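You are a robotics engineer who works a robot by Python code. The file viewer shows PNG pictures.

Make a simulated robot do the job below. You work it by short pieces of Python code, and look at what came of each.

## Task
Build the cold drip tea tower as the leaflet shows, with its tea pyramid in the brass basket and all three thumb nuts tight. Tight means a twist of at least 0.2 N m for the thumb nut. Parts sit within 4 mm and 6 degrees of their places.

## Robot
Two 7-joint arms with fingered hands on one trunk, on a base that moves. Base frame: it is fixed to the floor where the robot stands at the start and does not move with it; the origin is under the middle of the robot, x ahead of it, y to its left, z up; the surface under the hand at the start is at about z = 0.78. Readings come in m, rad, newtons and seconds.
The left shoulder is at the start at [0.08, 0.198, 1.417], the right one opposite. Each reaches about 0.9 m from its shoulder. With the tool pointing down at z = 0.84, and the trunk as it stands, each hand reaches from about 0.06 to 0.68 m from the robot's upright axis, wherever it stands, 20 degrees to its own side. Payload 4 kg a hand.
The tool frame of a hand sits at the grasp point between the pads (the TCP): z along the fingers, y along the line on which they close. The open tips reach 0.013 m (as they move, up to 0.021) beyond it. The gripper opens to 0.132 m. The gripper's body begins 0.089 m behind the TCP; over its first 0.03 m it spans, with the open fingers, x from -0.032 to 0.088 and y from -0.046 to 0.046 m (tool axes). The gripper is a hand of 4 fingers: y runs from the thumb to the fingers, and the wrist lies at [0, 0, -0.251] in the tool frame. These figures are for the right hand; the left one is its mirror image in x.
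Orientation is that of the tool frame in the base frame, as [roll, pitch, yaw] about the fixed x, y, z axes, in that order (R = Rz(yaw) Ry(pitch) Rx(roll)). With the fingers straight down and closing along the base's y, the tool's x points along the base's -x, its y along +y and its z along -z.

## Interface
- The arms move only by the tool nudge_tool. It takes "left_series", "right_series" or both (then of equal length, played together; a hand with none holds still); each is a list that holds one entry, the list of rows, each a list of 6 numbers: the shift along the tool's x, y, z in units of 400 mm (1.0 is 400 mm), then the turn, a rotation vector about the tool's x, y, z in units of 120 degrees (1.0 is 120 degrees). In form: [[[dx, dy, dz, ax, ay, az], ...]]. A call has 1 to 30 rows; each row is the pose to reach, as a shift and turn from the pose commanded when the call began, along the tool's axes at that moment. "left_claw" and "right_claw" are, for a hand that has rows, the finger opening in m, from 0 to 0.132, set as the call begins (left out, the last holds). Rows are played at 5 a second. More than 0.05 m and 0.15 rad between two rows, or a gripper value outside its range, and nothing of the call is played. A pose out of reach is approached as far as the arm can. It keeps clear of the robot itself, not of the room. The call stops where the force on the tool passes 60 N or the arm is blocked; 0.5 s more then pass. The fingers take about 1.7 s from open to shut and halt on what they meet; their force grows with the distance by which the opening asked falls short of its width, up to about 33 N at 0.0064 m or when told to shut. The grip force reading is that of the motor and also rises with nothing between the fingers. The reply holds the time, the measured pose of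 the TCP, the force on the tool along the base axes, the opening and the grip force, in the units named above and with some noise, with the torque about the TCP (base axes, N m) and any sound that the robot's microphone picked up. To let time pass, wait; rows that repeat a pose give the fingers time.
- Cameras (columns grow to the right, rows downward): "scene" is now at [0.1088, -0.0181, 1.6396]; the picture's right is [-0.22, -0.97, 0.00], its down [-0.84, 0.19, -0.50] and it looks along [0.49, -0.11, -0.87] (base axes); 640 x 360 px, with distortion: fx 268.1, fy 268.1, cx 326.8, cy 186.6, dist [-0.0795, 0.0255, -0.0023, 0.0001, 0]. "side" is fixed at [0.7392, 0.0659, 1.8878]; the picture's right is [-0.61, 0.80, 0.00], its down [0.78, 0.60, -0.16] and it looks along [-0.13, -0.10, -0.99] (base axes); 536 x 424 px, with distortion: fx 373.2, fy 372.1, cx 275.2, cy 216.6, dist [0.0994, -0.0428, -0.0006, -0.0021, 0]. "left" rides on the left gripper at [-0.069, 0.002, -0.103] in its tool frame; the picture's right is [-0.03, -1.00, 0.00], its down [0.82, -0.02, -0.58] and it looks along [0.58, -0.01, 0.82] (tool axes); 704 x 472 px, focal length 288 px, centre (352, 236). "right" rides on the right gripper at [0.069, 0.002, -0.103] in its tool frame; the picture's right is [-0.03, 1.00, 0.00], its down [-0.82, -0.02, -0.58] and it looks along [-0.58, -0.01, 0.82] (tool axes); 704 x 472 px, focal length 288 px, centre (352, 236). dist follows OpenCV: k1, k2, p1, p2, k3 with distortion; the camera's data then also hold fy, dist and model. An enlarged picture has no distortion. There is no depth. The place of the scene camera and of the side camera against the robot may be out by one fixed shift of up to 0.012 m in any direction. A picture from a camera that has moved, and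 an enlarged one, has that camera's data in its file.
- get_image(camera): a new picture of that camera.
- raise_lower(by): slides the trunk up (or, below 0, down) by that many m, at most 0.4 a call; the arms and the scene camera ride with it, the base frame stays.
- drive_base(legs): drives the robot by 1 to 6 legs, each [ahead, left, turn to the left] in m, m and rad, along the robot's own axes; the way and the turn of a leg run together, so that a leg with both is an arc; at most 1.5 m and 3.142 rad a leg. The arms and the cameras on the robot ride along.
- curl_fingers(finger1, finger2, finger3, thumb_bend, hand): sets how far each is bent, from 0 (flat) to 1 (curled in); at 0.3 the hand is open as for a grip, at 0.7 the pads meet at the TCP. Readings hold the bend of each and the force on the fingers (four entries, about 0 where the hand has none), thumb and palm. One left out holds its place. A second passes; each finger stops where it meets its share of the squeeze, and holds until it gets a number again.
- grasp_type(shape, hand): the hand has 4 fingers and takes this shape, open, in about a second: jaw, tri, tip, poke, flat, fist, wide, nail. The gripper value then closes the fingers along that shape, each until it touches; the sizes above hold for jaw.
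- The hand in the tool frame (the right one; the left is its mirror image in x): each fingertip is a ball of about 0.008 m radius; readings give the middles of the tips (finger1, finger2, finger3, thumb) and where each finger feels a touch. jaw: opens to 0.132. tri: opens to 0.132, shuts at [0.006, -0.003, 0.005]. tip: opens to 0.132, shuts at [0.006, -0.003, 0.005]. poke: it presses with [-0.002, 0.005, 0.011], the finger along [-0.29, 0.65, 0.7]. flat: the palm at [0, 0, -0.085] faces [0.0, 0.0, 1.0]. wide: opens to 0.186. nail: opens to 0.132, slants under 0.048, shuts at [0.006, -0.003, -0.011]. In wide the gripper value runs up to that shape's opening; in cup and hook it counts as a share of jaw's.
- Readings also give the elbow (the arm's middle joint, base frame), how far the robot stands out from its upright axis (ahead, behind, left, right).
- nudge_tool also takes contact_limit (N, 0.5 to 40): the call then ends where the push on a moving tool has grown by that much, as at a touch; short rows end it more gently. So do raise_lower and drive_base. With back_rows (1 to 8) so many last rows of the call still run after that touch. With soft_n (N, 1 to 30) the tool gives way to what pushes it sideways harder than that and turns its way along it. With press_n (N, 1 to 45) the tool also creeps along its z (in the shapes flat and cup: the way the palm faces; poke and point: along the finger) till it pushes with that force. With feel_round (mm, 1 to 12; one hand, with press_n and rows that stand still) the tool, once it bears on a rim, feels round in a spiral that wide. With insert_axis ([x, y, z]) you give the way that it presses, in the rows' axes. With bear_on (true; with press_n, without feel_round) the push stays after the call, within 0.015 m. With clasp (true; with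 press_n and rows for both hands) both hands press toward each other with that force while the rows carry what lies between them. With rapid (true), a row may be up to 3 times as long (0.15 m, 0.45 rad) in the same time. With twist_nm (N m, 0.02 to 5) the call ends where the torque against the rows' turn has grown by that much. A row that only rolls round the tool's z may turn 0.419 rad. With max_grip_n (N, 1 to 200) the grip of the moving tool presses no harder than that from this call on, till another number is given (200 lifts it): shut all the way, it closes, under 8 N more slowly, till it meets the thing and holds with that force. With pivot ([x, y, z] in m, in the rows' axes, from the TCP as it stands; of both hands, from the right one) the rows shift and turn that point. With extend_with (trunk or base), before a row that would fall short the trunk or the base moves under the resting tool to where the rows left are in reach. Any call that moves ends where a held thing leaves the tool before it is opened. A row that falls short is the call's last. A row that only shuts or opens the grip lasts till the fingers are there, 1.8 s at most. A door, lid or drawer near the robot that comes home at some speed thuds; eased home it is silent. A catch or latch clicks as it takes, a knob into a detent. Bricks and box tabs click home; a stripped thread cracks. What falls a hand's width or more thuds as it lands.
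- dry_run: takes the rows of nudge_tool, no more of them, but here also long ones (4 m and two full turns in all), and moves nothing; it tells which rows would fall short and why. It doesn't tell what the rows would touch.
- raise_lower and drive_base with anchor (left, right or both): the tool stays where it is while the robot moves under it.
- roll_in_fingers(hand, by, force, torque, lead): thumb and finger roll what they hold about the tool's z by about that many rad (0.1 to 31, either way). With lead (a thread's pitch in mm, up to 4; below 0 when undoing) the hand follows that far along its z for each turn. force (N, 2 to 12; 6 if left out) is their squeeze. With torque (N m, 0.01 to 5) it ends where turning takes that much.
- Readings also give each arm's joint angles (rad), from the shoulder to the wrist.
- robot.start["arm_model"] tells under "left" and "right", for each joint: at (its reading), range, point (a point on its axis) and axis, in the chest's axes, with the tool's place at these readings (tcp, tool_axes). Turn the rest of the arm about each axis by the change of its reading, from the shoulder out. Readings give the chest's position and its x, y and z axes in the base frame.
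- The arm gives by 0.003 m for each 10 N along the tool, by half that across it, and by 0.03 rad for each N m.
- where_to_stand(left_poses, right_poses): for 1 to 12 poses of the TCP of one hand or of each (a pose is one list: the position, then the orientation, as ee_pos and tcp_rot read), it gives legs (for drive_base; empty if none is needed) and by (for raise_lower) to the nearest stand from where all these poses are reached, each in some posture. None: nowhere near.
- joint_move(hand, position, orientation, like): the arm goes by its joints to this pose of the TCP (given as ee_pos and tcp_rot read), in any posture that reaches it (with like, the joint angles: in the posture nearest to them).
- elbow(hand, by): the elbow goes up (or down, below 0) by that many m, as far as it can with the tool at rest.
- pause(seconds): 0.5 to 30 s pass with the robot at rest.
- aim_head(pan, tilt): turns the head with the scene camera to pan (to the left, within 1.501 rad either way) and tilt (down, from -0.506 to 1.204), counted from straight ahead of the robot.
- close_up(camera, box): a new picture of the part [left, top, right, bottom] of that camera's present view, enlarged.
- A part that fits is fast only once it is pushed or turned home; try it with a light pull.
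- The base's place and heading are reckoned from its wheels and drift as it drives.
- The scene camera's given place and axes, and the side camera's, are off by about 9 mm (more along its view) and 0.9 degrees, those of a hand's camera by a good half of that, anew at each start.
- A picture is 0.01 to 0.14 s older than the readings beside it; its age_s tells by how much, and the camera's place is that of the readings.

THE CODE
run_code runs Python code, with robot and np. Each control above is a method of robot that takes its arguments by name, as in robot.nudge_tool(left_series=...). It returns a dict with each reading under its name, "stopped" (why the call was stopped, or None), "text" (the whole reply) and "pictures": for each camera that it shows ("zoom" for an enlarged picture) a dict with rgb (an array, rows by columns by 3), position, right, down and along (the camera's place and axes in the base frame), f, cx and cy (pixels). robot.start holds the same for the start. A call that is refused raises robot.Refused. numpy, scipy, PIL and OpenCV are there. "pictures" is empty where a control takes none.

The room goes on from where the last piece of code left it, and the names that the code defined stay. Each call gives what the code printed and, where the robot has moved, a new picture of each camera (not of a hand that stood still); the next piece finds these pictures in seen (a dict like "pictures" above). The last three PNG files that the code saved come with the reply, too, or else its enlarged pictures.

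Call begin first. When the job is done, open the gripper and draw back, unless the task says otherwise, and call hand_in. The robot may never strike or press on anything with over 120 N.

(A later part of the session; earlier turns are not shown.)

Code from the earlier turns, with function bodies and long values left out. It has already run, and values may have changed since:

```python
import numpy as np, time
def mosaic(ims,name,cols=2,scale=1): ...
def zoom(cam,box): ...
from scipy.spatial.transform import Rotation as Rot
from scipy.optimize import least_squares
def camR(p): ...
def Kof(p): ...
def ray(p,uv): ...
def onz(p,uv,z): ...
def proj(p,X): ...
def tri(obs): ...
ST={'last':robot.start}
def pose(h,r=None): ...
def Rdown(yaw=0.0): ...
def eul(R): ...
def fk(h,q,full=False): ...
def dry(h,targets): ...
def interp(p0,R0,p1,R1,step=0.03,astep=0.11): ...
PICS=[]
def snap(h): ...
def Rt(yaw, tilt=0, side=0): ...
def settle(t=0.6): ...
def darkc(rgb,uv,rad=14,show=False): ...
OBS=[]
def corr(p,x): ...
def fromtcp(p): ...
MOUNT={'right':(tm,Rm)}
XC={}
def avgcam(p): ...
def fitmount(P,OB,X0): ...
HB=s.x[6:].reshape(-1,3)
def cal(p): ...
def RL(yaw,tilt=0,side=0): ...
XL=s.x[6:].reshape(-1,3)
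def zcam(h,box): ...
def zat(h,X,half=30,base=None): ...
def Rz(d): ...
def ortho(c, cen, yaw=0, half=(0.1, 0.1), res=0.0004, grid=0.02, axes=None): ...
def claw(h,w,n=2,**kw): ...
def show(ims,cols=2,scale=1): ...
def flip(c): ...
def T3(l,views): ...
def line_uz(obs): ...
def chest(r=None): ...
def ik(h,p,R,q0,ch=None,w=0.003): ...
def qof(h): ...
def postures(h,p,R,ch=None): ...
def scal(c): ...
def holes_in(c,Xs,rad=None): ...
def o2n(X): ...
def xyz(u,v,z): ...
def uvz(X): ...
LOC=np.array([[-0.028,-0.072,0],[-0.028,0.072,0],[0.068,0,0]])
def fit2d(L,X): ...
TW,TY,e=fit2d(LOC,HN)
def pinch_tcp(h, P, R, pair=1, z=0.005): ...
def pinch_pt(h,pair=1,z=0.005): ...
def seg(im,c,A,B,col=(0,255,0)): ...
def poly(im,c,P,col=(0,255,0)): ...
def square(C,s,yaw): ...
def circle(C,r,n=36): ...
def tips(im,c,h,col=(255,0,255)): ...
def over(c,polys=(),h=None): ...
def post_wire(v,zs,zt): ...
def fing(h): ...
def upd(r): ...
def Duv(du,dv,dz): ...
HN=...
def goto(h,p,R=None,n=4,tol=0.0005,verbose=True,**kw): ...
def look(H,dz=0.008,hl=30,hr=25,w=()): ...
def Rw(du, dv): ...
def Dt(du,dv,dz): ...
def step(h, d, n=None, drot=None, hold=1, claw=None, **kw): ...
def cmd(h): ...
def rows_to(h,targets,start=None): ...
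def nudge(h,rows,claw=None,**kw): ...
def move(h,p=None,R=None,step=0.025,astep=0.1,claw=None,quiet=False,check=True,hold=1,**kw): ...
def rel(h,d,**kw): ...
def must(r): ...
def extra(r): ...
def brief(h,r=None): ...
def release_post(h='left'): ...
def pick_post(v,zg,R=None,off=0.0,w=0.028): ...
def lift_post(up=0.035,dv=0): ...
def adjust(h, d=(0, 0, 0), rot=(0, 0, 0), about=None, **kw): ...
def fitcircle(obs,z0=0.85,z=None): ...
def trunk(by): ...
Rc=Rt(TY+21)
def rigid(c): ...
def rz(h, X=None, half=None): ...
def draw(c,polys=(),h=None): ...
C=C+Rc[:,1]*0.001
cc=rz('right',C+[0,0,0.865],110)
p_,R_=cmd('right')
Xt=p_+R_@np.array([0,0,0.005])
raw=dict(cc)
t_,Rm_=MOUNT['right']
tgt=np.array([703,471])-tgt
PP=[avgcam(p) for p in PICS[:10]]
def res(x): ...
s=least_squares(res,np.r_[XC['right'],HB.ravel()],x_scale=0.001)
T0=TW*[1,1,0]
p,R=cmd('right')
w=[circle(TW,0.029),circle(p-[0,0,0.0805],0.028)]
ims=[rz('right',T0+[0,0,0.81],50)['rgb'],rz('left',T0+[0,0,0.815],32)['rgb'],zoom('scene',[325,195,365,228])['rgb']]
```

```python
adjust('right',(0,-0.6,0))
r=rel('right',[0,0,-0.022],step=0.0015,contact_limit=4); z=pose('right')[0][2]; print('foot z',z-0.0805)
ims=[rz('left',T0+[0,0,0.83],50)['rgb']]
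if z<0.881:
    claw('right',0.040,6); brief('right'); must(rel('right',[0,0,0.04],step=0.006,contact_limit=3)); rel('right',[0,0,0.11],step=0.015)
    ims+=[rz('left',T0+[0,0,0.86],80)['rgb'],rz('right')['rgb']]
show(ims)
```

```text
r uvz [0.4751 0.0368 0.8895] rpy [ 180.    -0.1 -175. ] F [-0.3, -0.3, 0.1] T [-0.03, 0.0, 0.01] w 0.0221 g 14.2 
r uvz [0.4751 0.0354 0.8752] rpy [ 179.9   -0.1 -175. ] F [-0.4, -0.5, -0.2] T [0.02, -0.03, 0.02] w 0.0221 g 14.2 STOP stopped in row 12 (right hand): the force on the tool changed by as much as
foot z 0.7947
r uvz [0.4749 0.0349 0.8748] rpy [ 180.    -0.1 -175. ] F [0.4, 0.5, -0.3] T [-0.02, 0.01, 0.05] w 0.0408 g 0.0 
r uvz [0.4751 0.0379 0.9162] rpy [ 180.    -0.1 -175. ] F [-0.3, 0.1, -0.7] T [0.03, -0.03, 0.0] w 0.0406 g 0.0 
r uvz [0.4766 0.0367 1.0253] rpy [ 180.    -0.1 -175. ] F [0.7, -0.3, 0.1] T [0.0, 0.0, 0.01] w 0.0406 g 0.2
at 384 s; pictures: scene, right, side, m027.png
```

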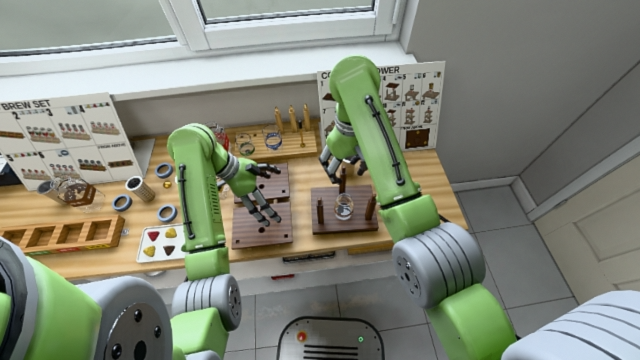

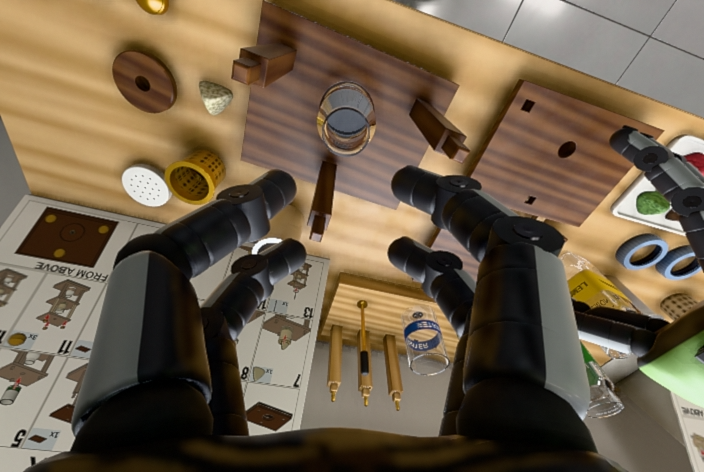

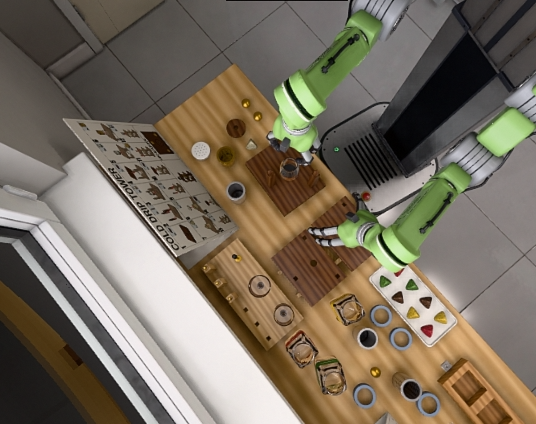

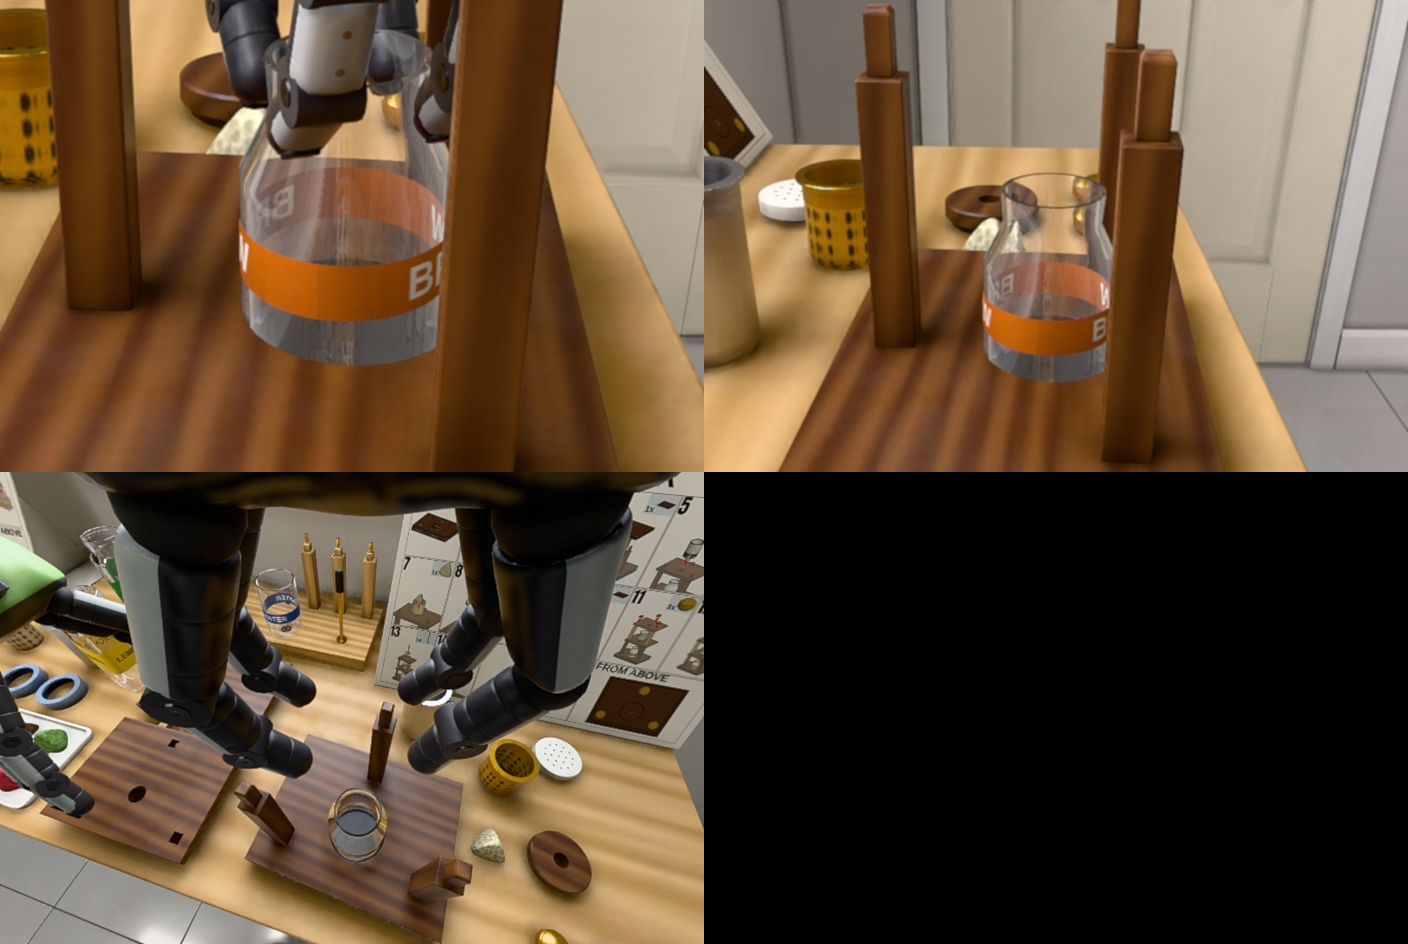

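```python
move('right',xyz(0.49,-0.17,1.0),Rt(30,20),claw=0.132); move('right',xyz(0.50,-0.17,0.94),Rt(72,28)); settle()
upd(robot.grasp_type(shape='wide',hand='left'))
SH1,SY1,e=fit2d(np.r_[LOC,[[0,0,0]]],o2n(XL[3:7])); print(SH1,SY1,e)
def shelf_wire(c,yaw,z=None):
    c=np.array(c,float).copy()
    if z is not None: c[2]=z
    return [[c+Rz(yaw)@np.array([a,b,0]) for a,b in((0.085,0.09),(0.085,-0.09),(-0.048,-0.09),(-0.048,0.09))],circle(c,0.0097)]+[square(c+Rz(yaw)@l,0.011,yaw) for l in LOC]
Rs=RL(SY1-90); Gs=SH1+Rz(SY1)@np.array([0.0185,0,0])
move('left',[Gs[0],Gs[1],0.95],Rs,claw=0.15); move('left',[Gs[0],Gs[1],0.86],Rs,step=0.015); settle()
b=rz('left'); show([draw(b,shelf_wire(SH1,SY1,0.807),'left'),ortho(b,[*SH1[:2],0.807],SY1,(0.12,0.12),res=0.0004)])
```

```text
r uvz [ 0.4909 -0.1709  1.0002] rpy [-179.6   20.1 -149.9] F [-0.2, 0.1, 0.8] T [0.01, 0.02, -0.01] w 0.1301 g 0.2 
r uvz [ 0.5017 -0.1688  0.939 ] rpy [-179.6   28.1 -107.7] F [-0.4, -0.3, -0.1] T [0.02, 0.0, 0.0] w 0.1301 g 0.1 
[0.4944 0.1848 0.807 ] -12.049571363556945 [[ 0.      0.0005 -0.0003]
 [-0.0002 -0.0004  0.0002]
 [-0.0001  0.      0.0005]
 [ 0.0002 -0.0001 -0.0005]]
l uvz [0.4604 0.2877 0.9501] rpy [ 180.     0.  -102.3] F [0.7, -0.7, -0.5] T [0.01, 0.02, 0.01] w 0.1407 g 0.1 
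l uvz [0.4587 0.286  0.86  ] rpy [ 179.8    0.  -101.8] F [0.8, -0.4, 1.0] T [0.0, 0.02, 0.02] w 0.1498 g 0.1
at 394 s; pictures: scene, right, left, side, m028.png
```

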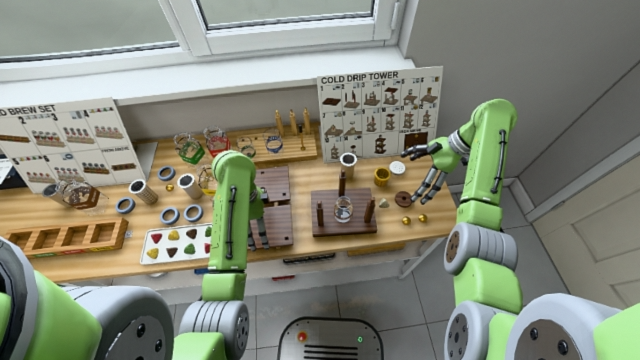

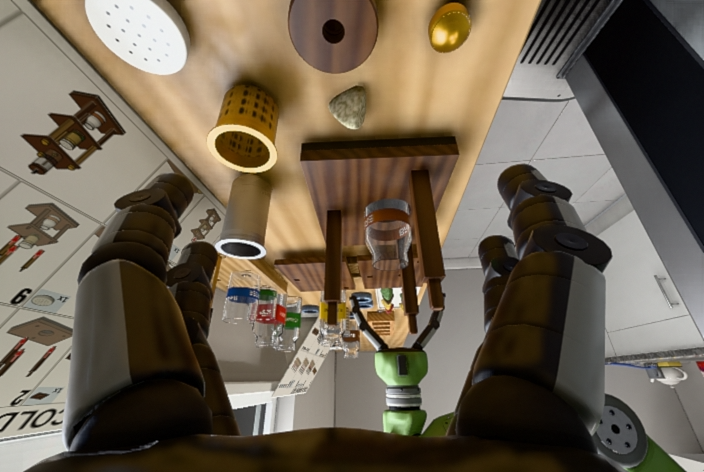

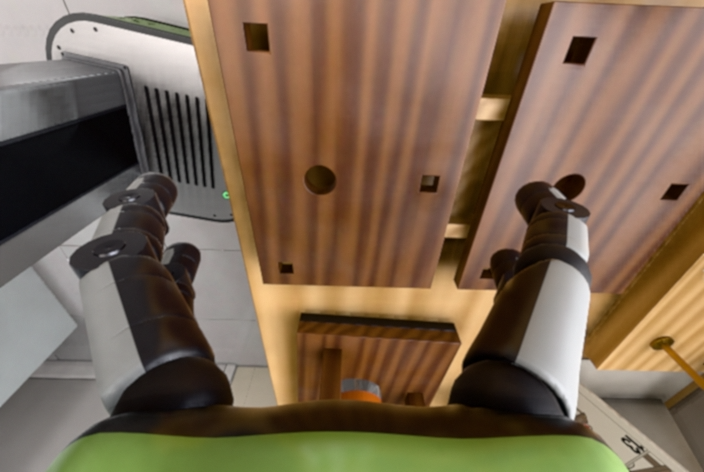

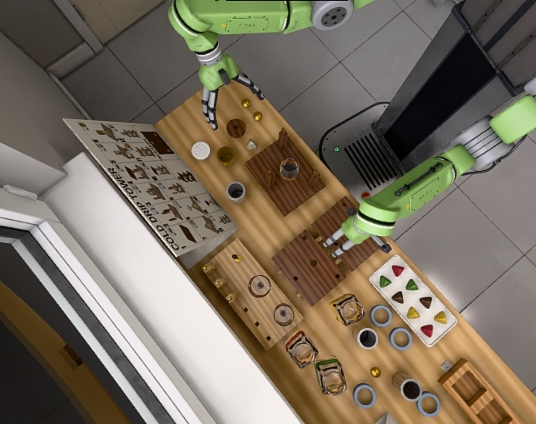

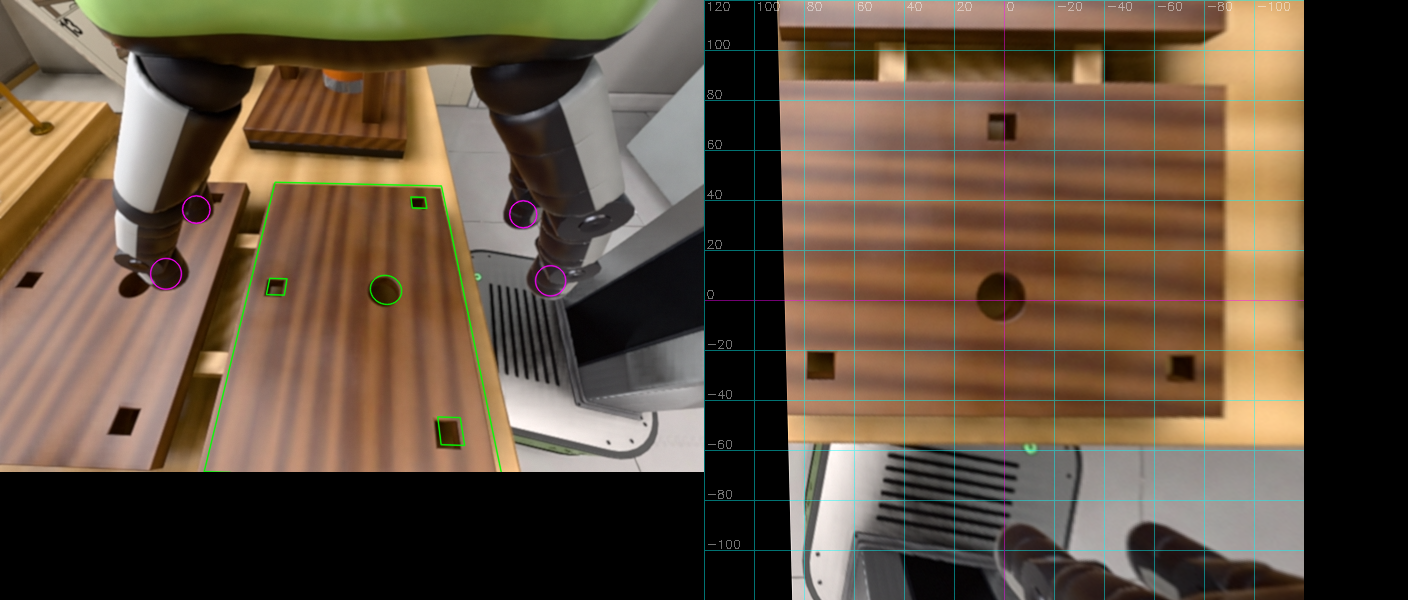

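```python
SH1=SH1+Rz(SY1)@np.array([0.0014,0.0013,0]); SY1-=0.45
Rs=RL(SY1-90); Gs=SH1+Rz(SY1)@np.array([0.018,0,0])
move('left',[Gs[0],Gs[1],0.83],Rs,claw=0.14,step=0.008,hold=3); settle(); fing('left')
b=rz('left'); ims=[draw(b,shelf_wire(SH1,SY1,0.807),'left')]
r=move('left',[Gs[0],Gs[1],0.8035],Rs,step=0.003,contact_limit=3); fing('left')
b=rz('left'); ims.append(draw(b,shelf_wire(SH1,SY1,0.807),'left')); ims.append(draw(rz('left',SH1+Rz(SY1)@np.array([0.09,0,-0.005]),70),[],'left')); ims.append(draw(rz('left',SH1+Rz(SY1)@np.array([-0.05,0,-0.005]),70),[],'left'))
show(ims)
```

```text
l uvz [0.46   0.2863 0.829 ] rpy [ 179.8    0.1 -102.2] F [0.7, -0.4, -0.5] T [-0.01, -0.02, -0.01] w 0.1382 g 0.0 
   w 0.1383 g 0.0 ff [0.1, 0.0, 0.1, 0.0, 0.1, 0.1] tips [[-0.0182, 0.0777, 0.0031], [0.0183, 0.0778, 0.0031], [0.0174, -0.0776, 0.0036], [-0.0183, -0.0785, 0.0035]] []
l uvz [0.4598 0.2883 0.8031] rpy [ 179.7    0.1 -102.2] F [-0.7, -0.9, 0.3] T [0.01, 0.01, -0.05] w 0.1383 g 0.1 
   w 0.1383 g 0.1 ff [0.1, 0.0, 0.1, 0.0, 0.0, 0.0] tips [[-0.0182, 0.0777, 0.0031], [0.0183, 0.0778, 0.0031], [0.0174, -0.0776, 0.0036], [-0.0183, -0.0785, 0.0035]] []
at 398 s; pictures: scene, left, side, m029.png
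```

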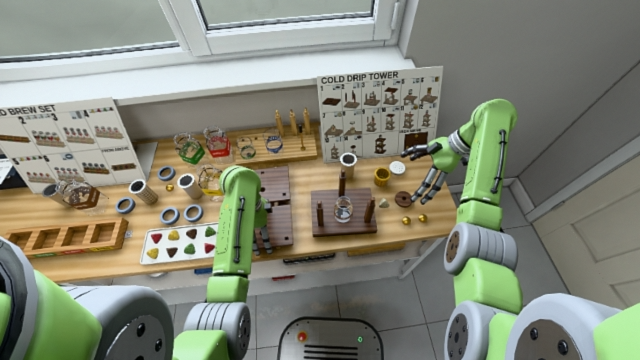

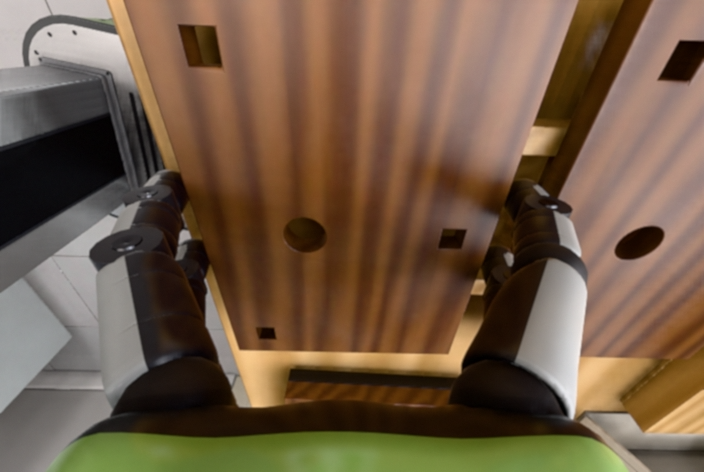

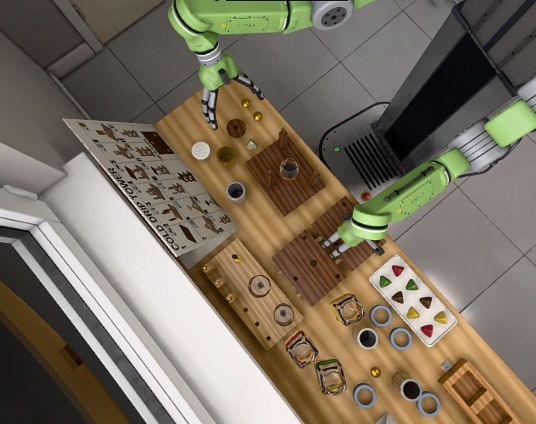

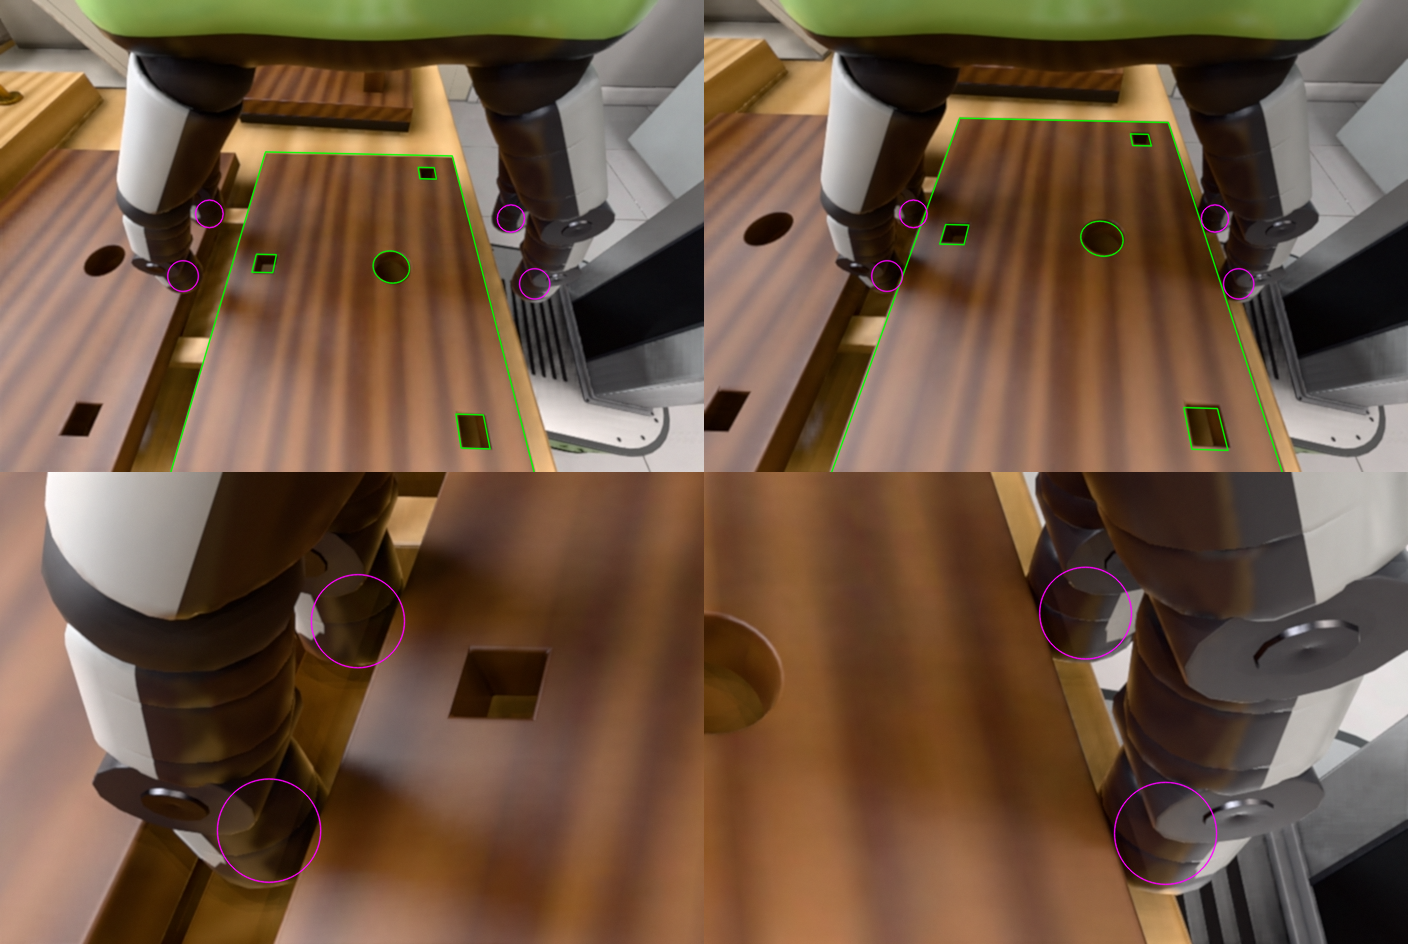

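```python
rel('left',[0,0,0.0015],quiet=True)
claw('left',0.115,6,max_grip_n=26); fing('left'); brief('left')
r=rel('left',[0,0,0.015],step=0.003,hold=3); fing('left'); settle(1.0); print(ST['last']['left_mean force'],ST['last']['left_ft_torque'])
b=rz('left'); show([draw(b,shelf_wire(SH1,SY1,0.822),'left'),rz('right',SH1+[0,0,0.02],45)['rgb']])
```

```text
w 0.128 g 26.0 ff [26.7, 26.5, 26.4, 0.0, 26.3, 0.0] tips [[-0.0176, 0.071, 0.0052], [0.0185, 0.0713, 0.0047], [0.018, -0.0727, 0.0047], [-0.0183, -0.0738, 0.0052]] [('left_touch', [[-0.0188, 0.0664, 0.0001], [0.0181, 0.0654, -0.0009], [0.0174, -0.068, -0.0027], [-0.0176, -0.0685, -0.0036]])]
l uvz [0.46   0.2884 0.8063] rpy [ 179.9    0.3 -102.7] F [0.0, 0.4, 1.3] T [0.06, -0.03, 0.04] w 0.128 g 26.0 
l uvz [0.4609 0.2883 0.8195] rpy [ 179.7    0.2 -102.8] F [0.5, 0.1, -2.6] T [0.03, 0.0, 0.02] w 0.128 g 26.1 
   w 0.128 g 26.1 ff [26.9, 26.2, 26.7, 0.0, 26.2, 0.0] tips [[-0.0176, 0.071, 0.0052], [0.0185, 0.0713, 0.0047], [0.018, -0.0727, 0.0047], [-0.0183, -0.0738, 0.0052]] [('left_touch', [[-0.0187, 0.0657, -0.0003], [0.0188, 0.0656, -0.0008], [0.018, -0.0683, -0.0022], [-0.0179, -0.0676, -0.002]])]
[0.18, -0.15, -1.72] [0.01, 0.04, 0.0]
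at 404 s; pictures: scene, left, side, m030.png
```

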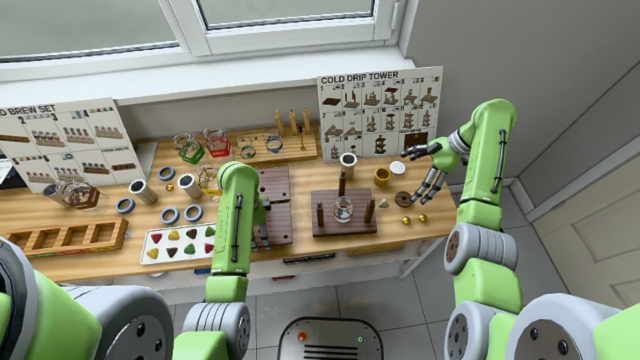

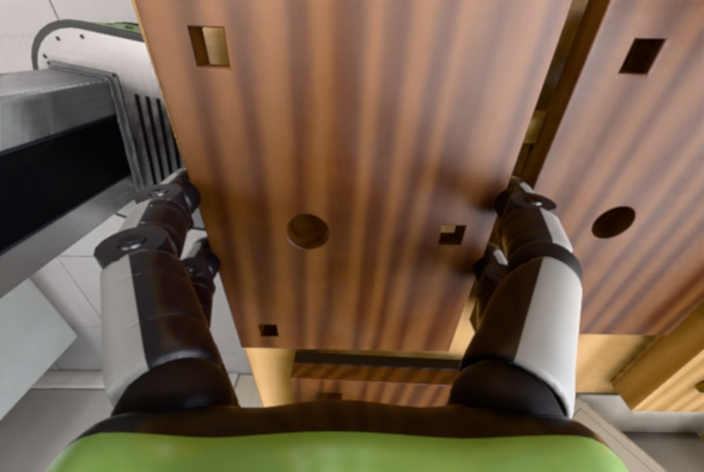

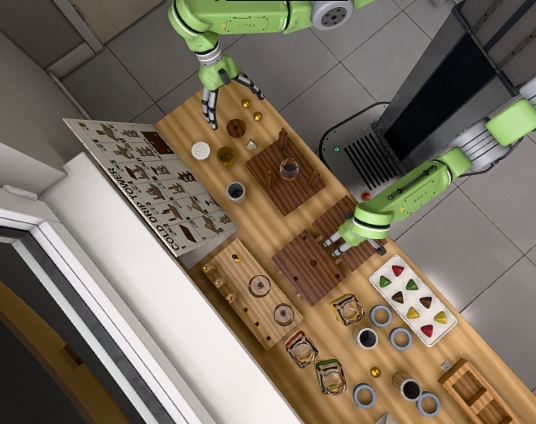

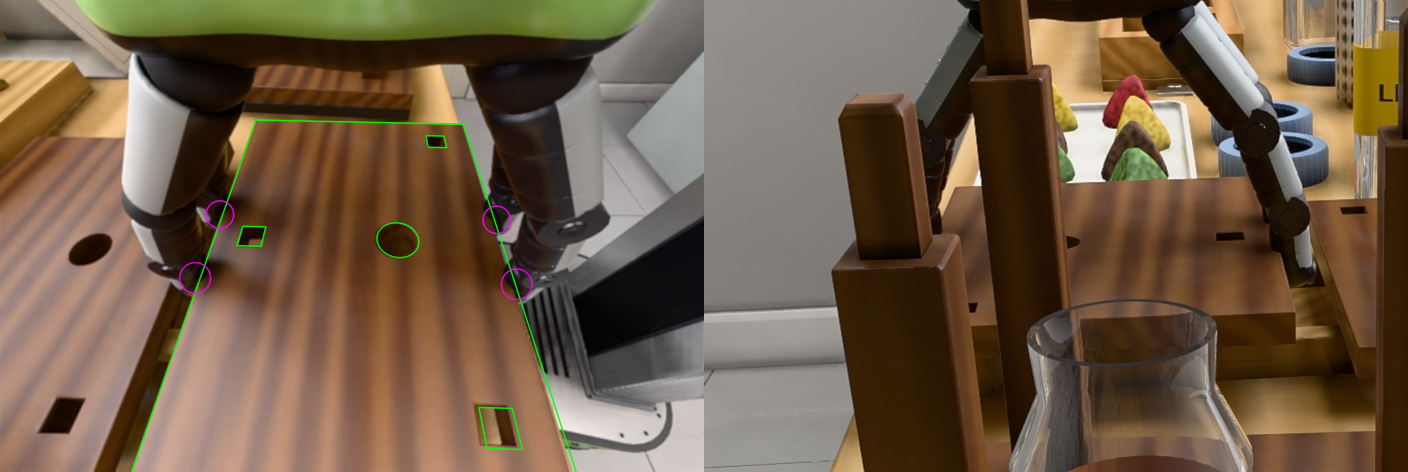

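```python
from scipy.ndimage import map_coordinates, gaussian_filter
def edge_samples(polys,ds=0.002,trim=0.0012):
    P=[];T=[]
    for pl in polys:
        pl=np.array(pl); n=len(pl)
        for i in range(n):
            a,b=pl[i],pl[(i+1)%n]; L=np.linalg.norm(b-a); t=(b-a)/L
            if n>8: ss=[L/2]
            else: ss=np.linspace(trim,L-trim,max(2,int(L/(ds if L<0.03 else ds*4))))
            for s_ in ss: P.append(a+t*s_);T.append(t)
    return np.array(P),np.array(T)
def edgefit(cams,polys,p0,R0,free=(0,1,2,3,4,5),rad=(0.003,0.002,0.0012,0.001),prior=None,thr=4):
    P,T=edge_samples(polys); x=np.zeros(6); fr=list(free)
    def world(x,P): return np.array(p0)+x[:3]+P@(Rot.from_rotvec(x[3:]).as_matrix()@R0).T
    G=[gaussian_filter(c['rgb'].astype(float),(1,1,0)) for c in cams]
    for rd in rad:
        M=[]
        for c,g in zip(cams,G):
            X=world(x,P); uv=proj(c,X); d=proj(c,world(x,P+T*0.001))-uv; n=np.stack([-d[:,1],d[:,0]],1); n/=np.linalg.norm(n,axis=1,keepdims=True)
            sc=c['f']/np.linalg.norm(X-c['position'],axis=1); H,W=g.shape[:2]; idx=[];tg=[]
            for i in range(len(P)):
                k=max(2,int(rd*sc[i])); s_=np.arange(-k-1,k+1.5,0.5); q=uv[i]+s_[:,None]*n[i]
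                if q.min()<2 or q[:,0].max()>W-3 or q[:,1].max()>H-3: continue
                v=np.stack([map_coordinates(g[...,j],[q[:,1],q[:,0]],order=1) for j in range(3)],1)
                gr=np.linalg.norm(v[2:]-v[:-2],axis=1); j=np.argmax(gr*np.exp(-0.5*(s_[1:-1]/(1.2*k))**2))
                if gr[j]<thr or j==0 or j==len(gr)-1: continue
                idx.append(i); tg.append(q[j+1])
            if idx: M.append((c,np.array(idx),np.array(tg),n[idx],sc[idx]))
        def res(y):
            xx=np.zeros(6); xx[fr]=y
            r=[((proj(c,world(xx,P[i])).reshape(-1,2)-tg)*n).sum(1)/sc*1000 for c,i,tg,n,sc in M]
            if prior is not None: r.append(xx*np.array(prior))
            return np.concatenate(r)
        s=least_squares(res,x[fr],x_scale=0.001,loss='cauchy',f_scale=0.25); x[fr]=s.x
    print('fit n',len(s.fun),'med mm',np.median(np.abs(s.fun)).round(3),'shift(tower) mm',(Rz(TY).T@x[:3]*1000).round(2),'rot deg',np.degrees(Rz(TY).T@x[3:]).round(2))
    return np.array(p0)+x[:3],Rot.from_rotvec(x[3:]).as_matrix()@R0
SHELF=shelf_wire([0,0,0],0)
def placed(polys,p,R): return [[p+R@np.array(q) for q in pl] for pl in polys]
def shelf_views(h,p,R):
    return [rz(h,p+R@l,hf) for l,hf in ((LOC[0],40),(LOC[1],60),(LOC[2],45),(np.zeros(3),50))]
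p0=np.array([*SH1[:2],0.822]); cams=shelf_views('left',p0,Rz(SY1))
ps,Rsh=edgefit(cams,SHELF,p0,Rz(SY1))
show([draw(c,placed(SHELF,ps,Rsh)) for c in cams])
p,R=cmd('left'); INH=(R.T@(ps-p),R.T@Rsh); print(INH)
```

```text
fit n 118 med mm 0.197 shift(tower) mm [ 0.73 -0.81 -1.12] rot deg [-0.57  0.06 -0.02]
(array([ 0.001 ,  0.0173, -0.0011]), array([[-0.0001, -0.9999, -0.0112],
       [-1.    ,  0.    ,  0.0008],
       [-0.0008,  0.0112, -0.9999]]))
at 404 s; pictures: m031.png
```

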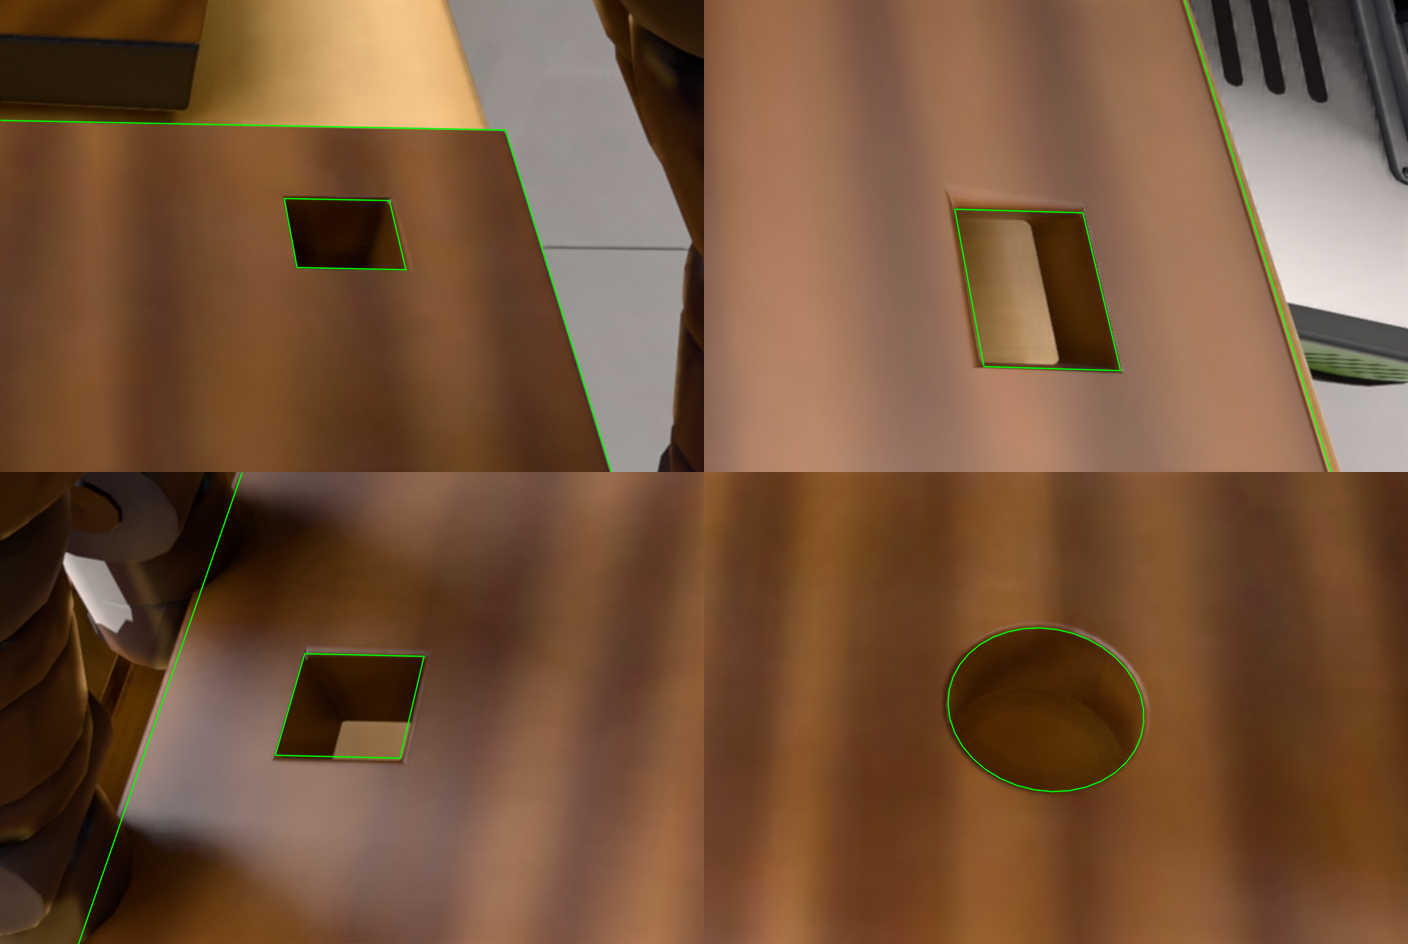

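```python
def hand_for(pobj,Robj,INH):
    R=Robj@INH[1].T; return np.array(pobj)-R@INH[0],R
def obj_now(h,INH):
    p,R=cmd(h); return p+R@INH[0],R@INH[1]
rel('left',[0,0,0.165],step=0.02); fing('left')
move('left',*hand_for(T0+[0,0,0.985],Rz(TY),INH),step=0.02)
must(move('left',*hand_for(T0+[0,0,0.964],Rz(TY),INH),step=0.004,contact_limit=3)); settle()
def shelf_look(h='left',ztop=0.947):
    ps,Rs_=obj_now(h,INH); w=[square(HN[k]*[1,1,0]+[0,0,ztop],0.007,TY) for k in range(3)]
    ims=[draw(rz(h,ps+Rs_@LOC[1],45),w),draw(rz(h,ps+Rs_@LOC[2],35),w)]
    o='right' if h=='left' else 'left'
    cs=[rz(o,HN[k]*[1,1,0]+[0,0,ztop+0.005],hf) for k,hf in((0,40),(2,32))]
    ims+=[draw(c,placed(SHELF,ps,Rs_)+w) for c in cs]
    return ims
show(shelf_look())
```

```text
l uvz [0.4608 0.289  0.9845] rpy [ 179.9    0.2 -102.8] F [0.0, 0.2, -2.3] T [0.01, -0.02, -0.01] w 0.1269 g 25.7 
   w 0.1269 g 25.7 ff [26.9, 26.6, 27.5, 0.0, 25.7, 0.0] tips [[-0.0176, 0.071, 0.0052], [0.0185, 0.0713, 0.0047], [0.018, -0.0727, 0.0047], [-0.0183, -0.0738, 0.0052]] [('left_touch', [[-0.0176, 0.067, 0.0006], [0.0184, 0.0658, -0.0005], [0.0186, -0.0674, -0.0021], [-0.0179, -0.068, -0.0017]])]
l uvz [0.4907 0.0334 0.9839] rpy [-179.8    0.5 -105.7] F [0.0, 0.0, -2.1] T [0.01, -0.02, -0.02] w 0.1269 g 25.4 
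l uvz [0.4916 0.0339 0.9631] rpy [-179.9    0.7 -106.3] F [0.1, 0.3, -1.9] T [-0.02, 0.01, 0.03] w 0.1269 g 25.6
at 411 s; pictures: scene, left, side, m032.png
```

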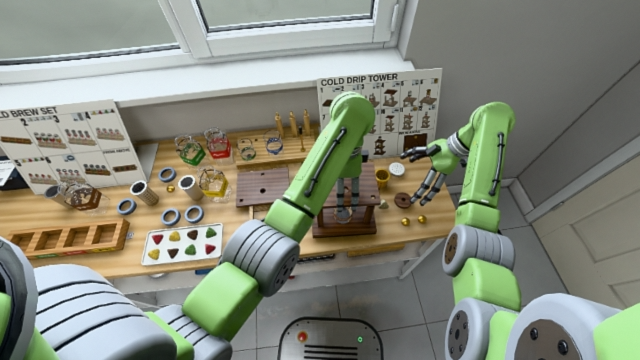

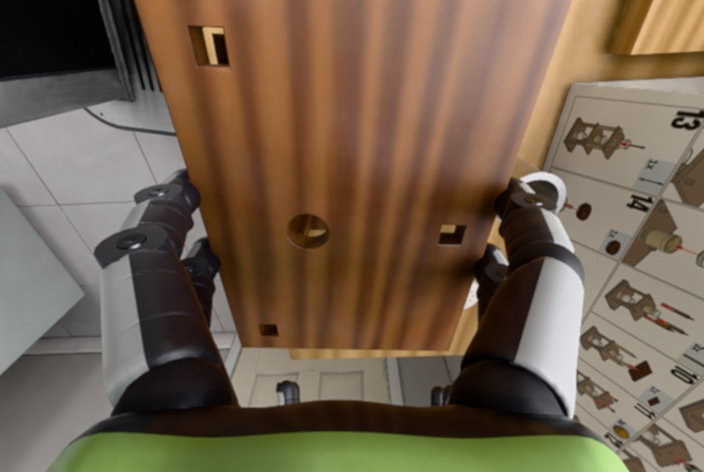

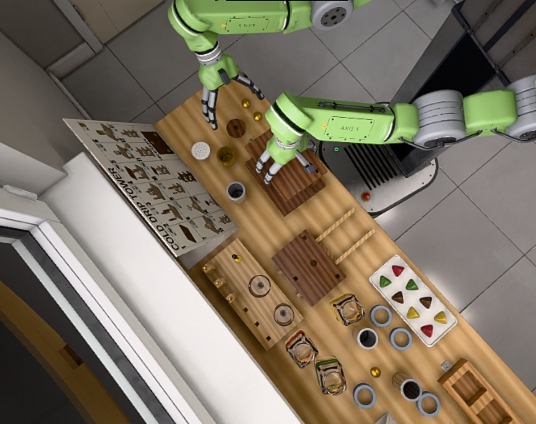

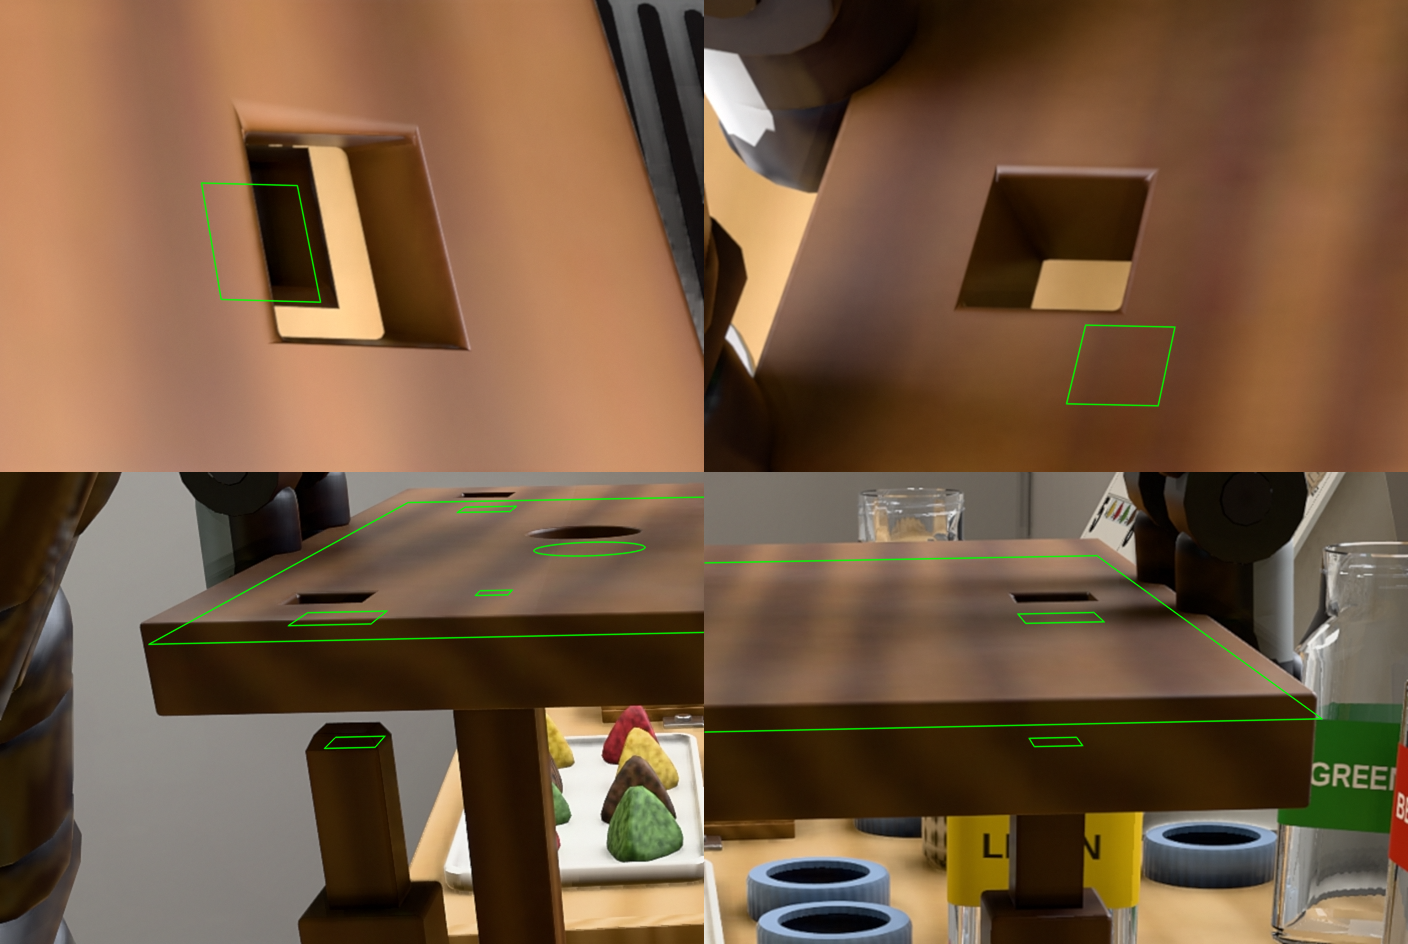

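```python
adjust('left',(0,-0.8,0))
r=rel('left',[0,0,-0.036],step=0.0015,contact_limit=5); p,R=pose('left'); print('shelf top',(p+R@INH[0])[2]); fing('left')
ims=shelf_look(); show(ims)
```

```text
l uvz [0.4909 0.0328 0.963 ] rpy [-179.9    0.7 -106.3] F [-0.3, 0.0, -2.0] T [0.01, -0.02, 0.01] w 0.1269 g 25.8 
l uvz [0.4909 0.0343 0.9547] rpy [ 179.7   -0.2 -106.3] F [0.0, 0.0, 1.1] T [-0.17, 0.18, -0.03] w 0.1277 g 25.9 STOP stopped in row 10 (left hand): the force on the tool changed by as much as 
shelf top 0.9558563720086901
   w 0.1277 g 25.9 ff [27.6, 25.4, 27.5, 0.0, 25.3, 0.1] tips [[-0.0176, 0.071, 0.0052], [0.0185, 0.0713, 0.0047], [0.018, -0.0727, 0.0047], [-0.0183, -0.0738, 0.0052]] [('left_touch', [[-0.0187, 0.0648, 0.0002], [0.0178, 0.0662, 0.0], [0.0176, -0.0678, -0.0016], [-0.0185, -0.0682, -0.0017]])]
at 414 s; pictures: scene, left, side, m033.png
```

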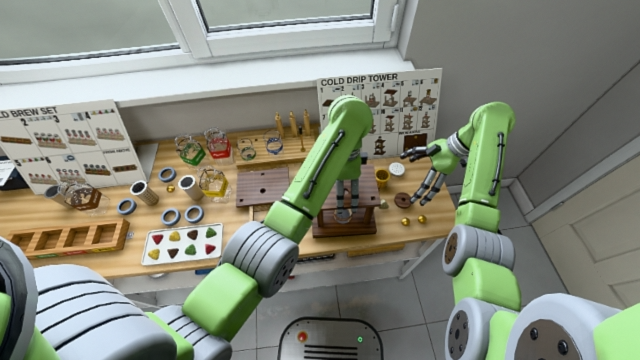

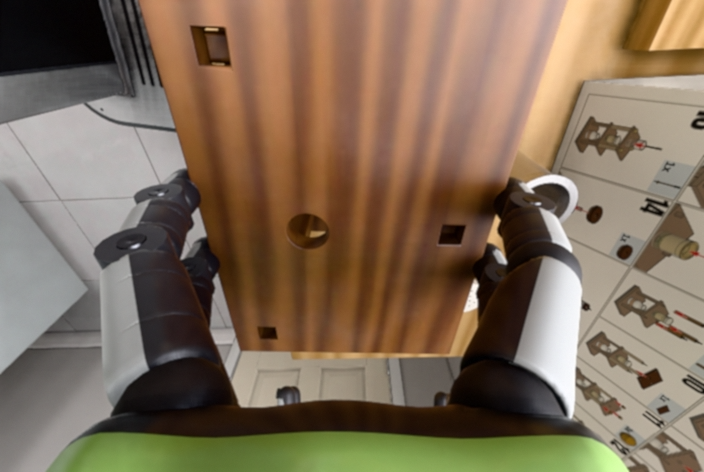

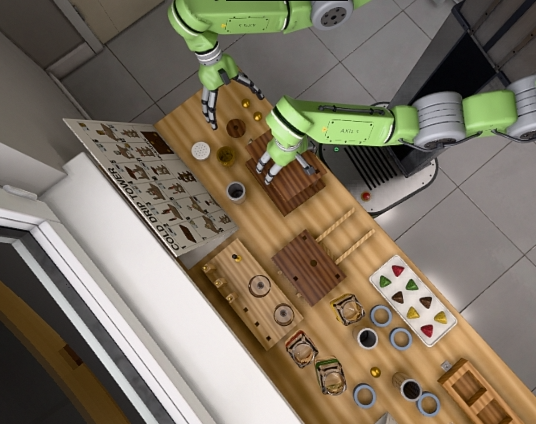

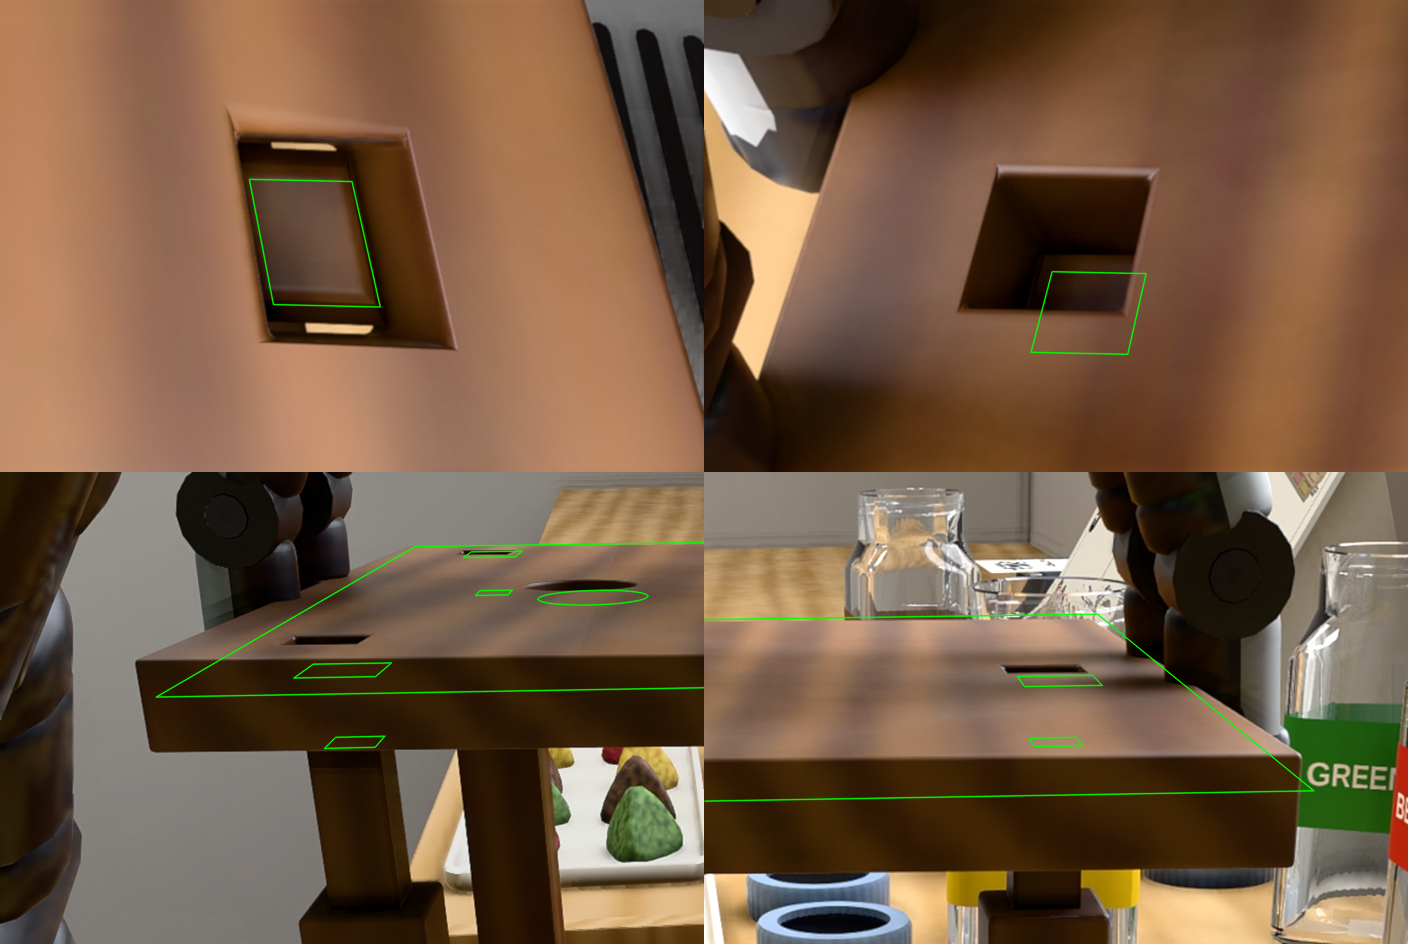

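```python
ps,Rs_=obj_now('left',INH); XA=ps+Rs_@LOC[0]
sc=snap('scene'); sd=snap('side'); u,v=proj(sc,XA); u2,v2=proj(scal(sd),XA); print(u,v,u2,v2)
ims=[zoom('scene',[u-26,v-12,u+20,v+18])['rgb'],zoom('side',[u2-18,v2-14,u2+18,v2+14])['rgb'],rz('left',XA,30)['rgb'],rz('right',XA-[0,0,0.015],30)['rgb']]; show(ims)
```

```text
370.7069108124512 206.5284937575129 284.52486212828626 128.61727914058764
at 414 s; pictures: m034.png
```

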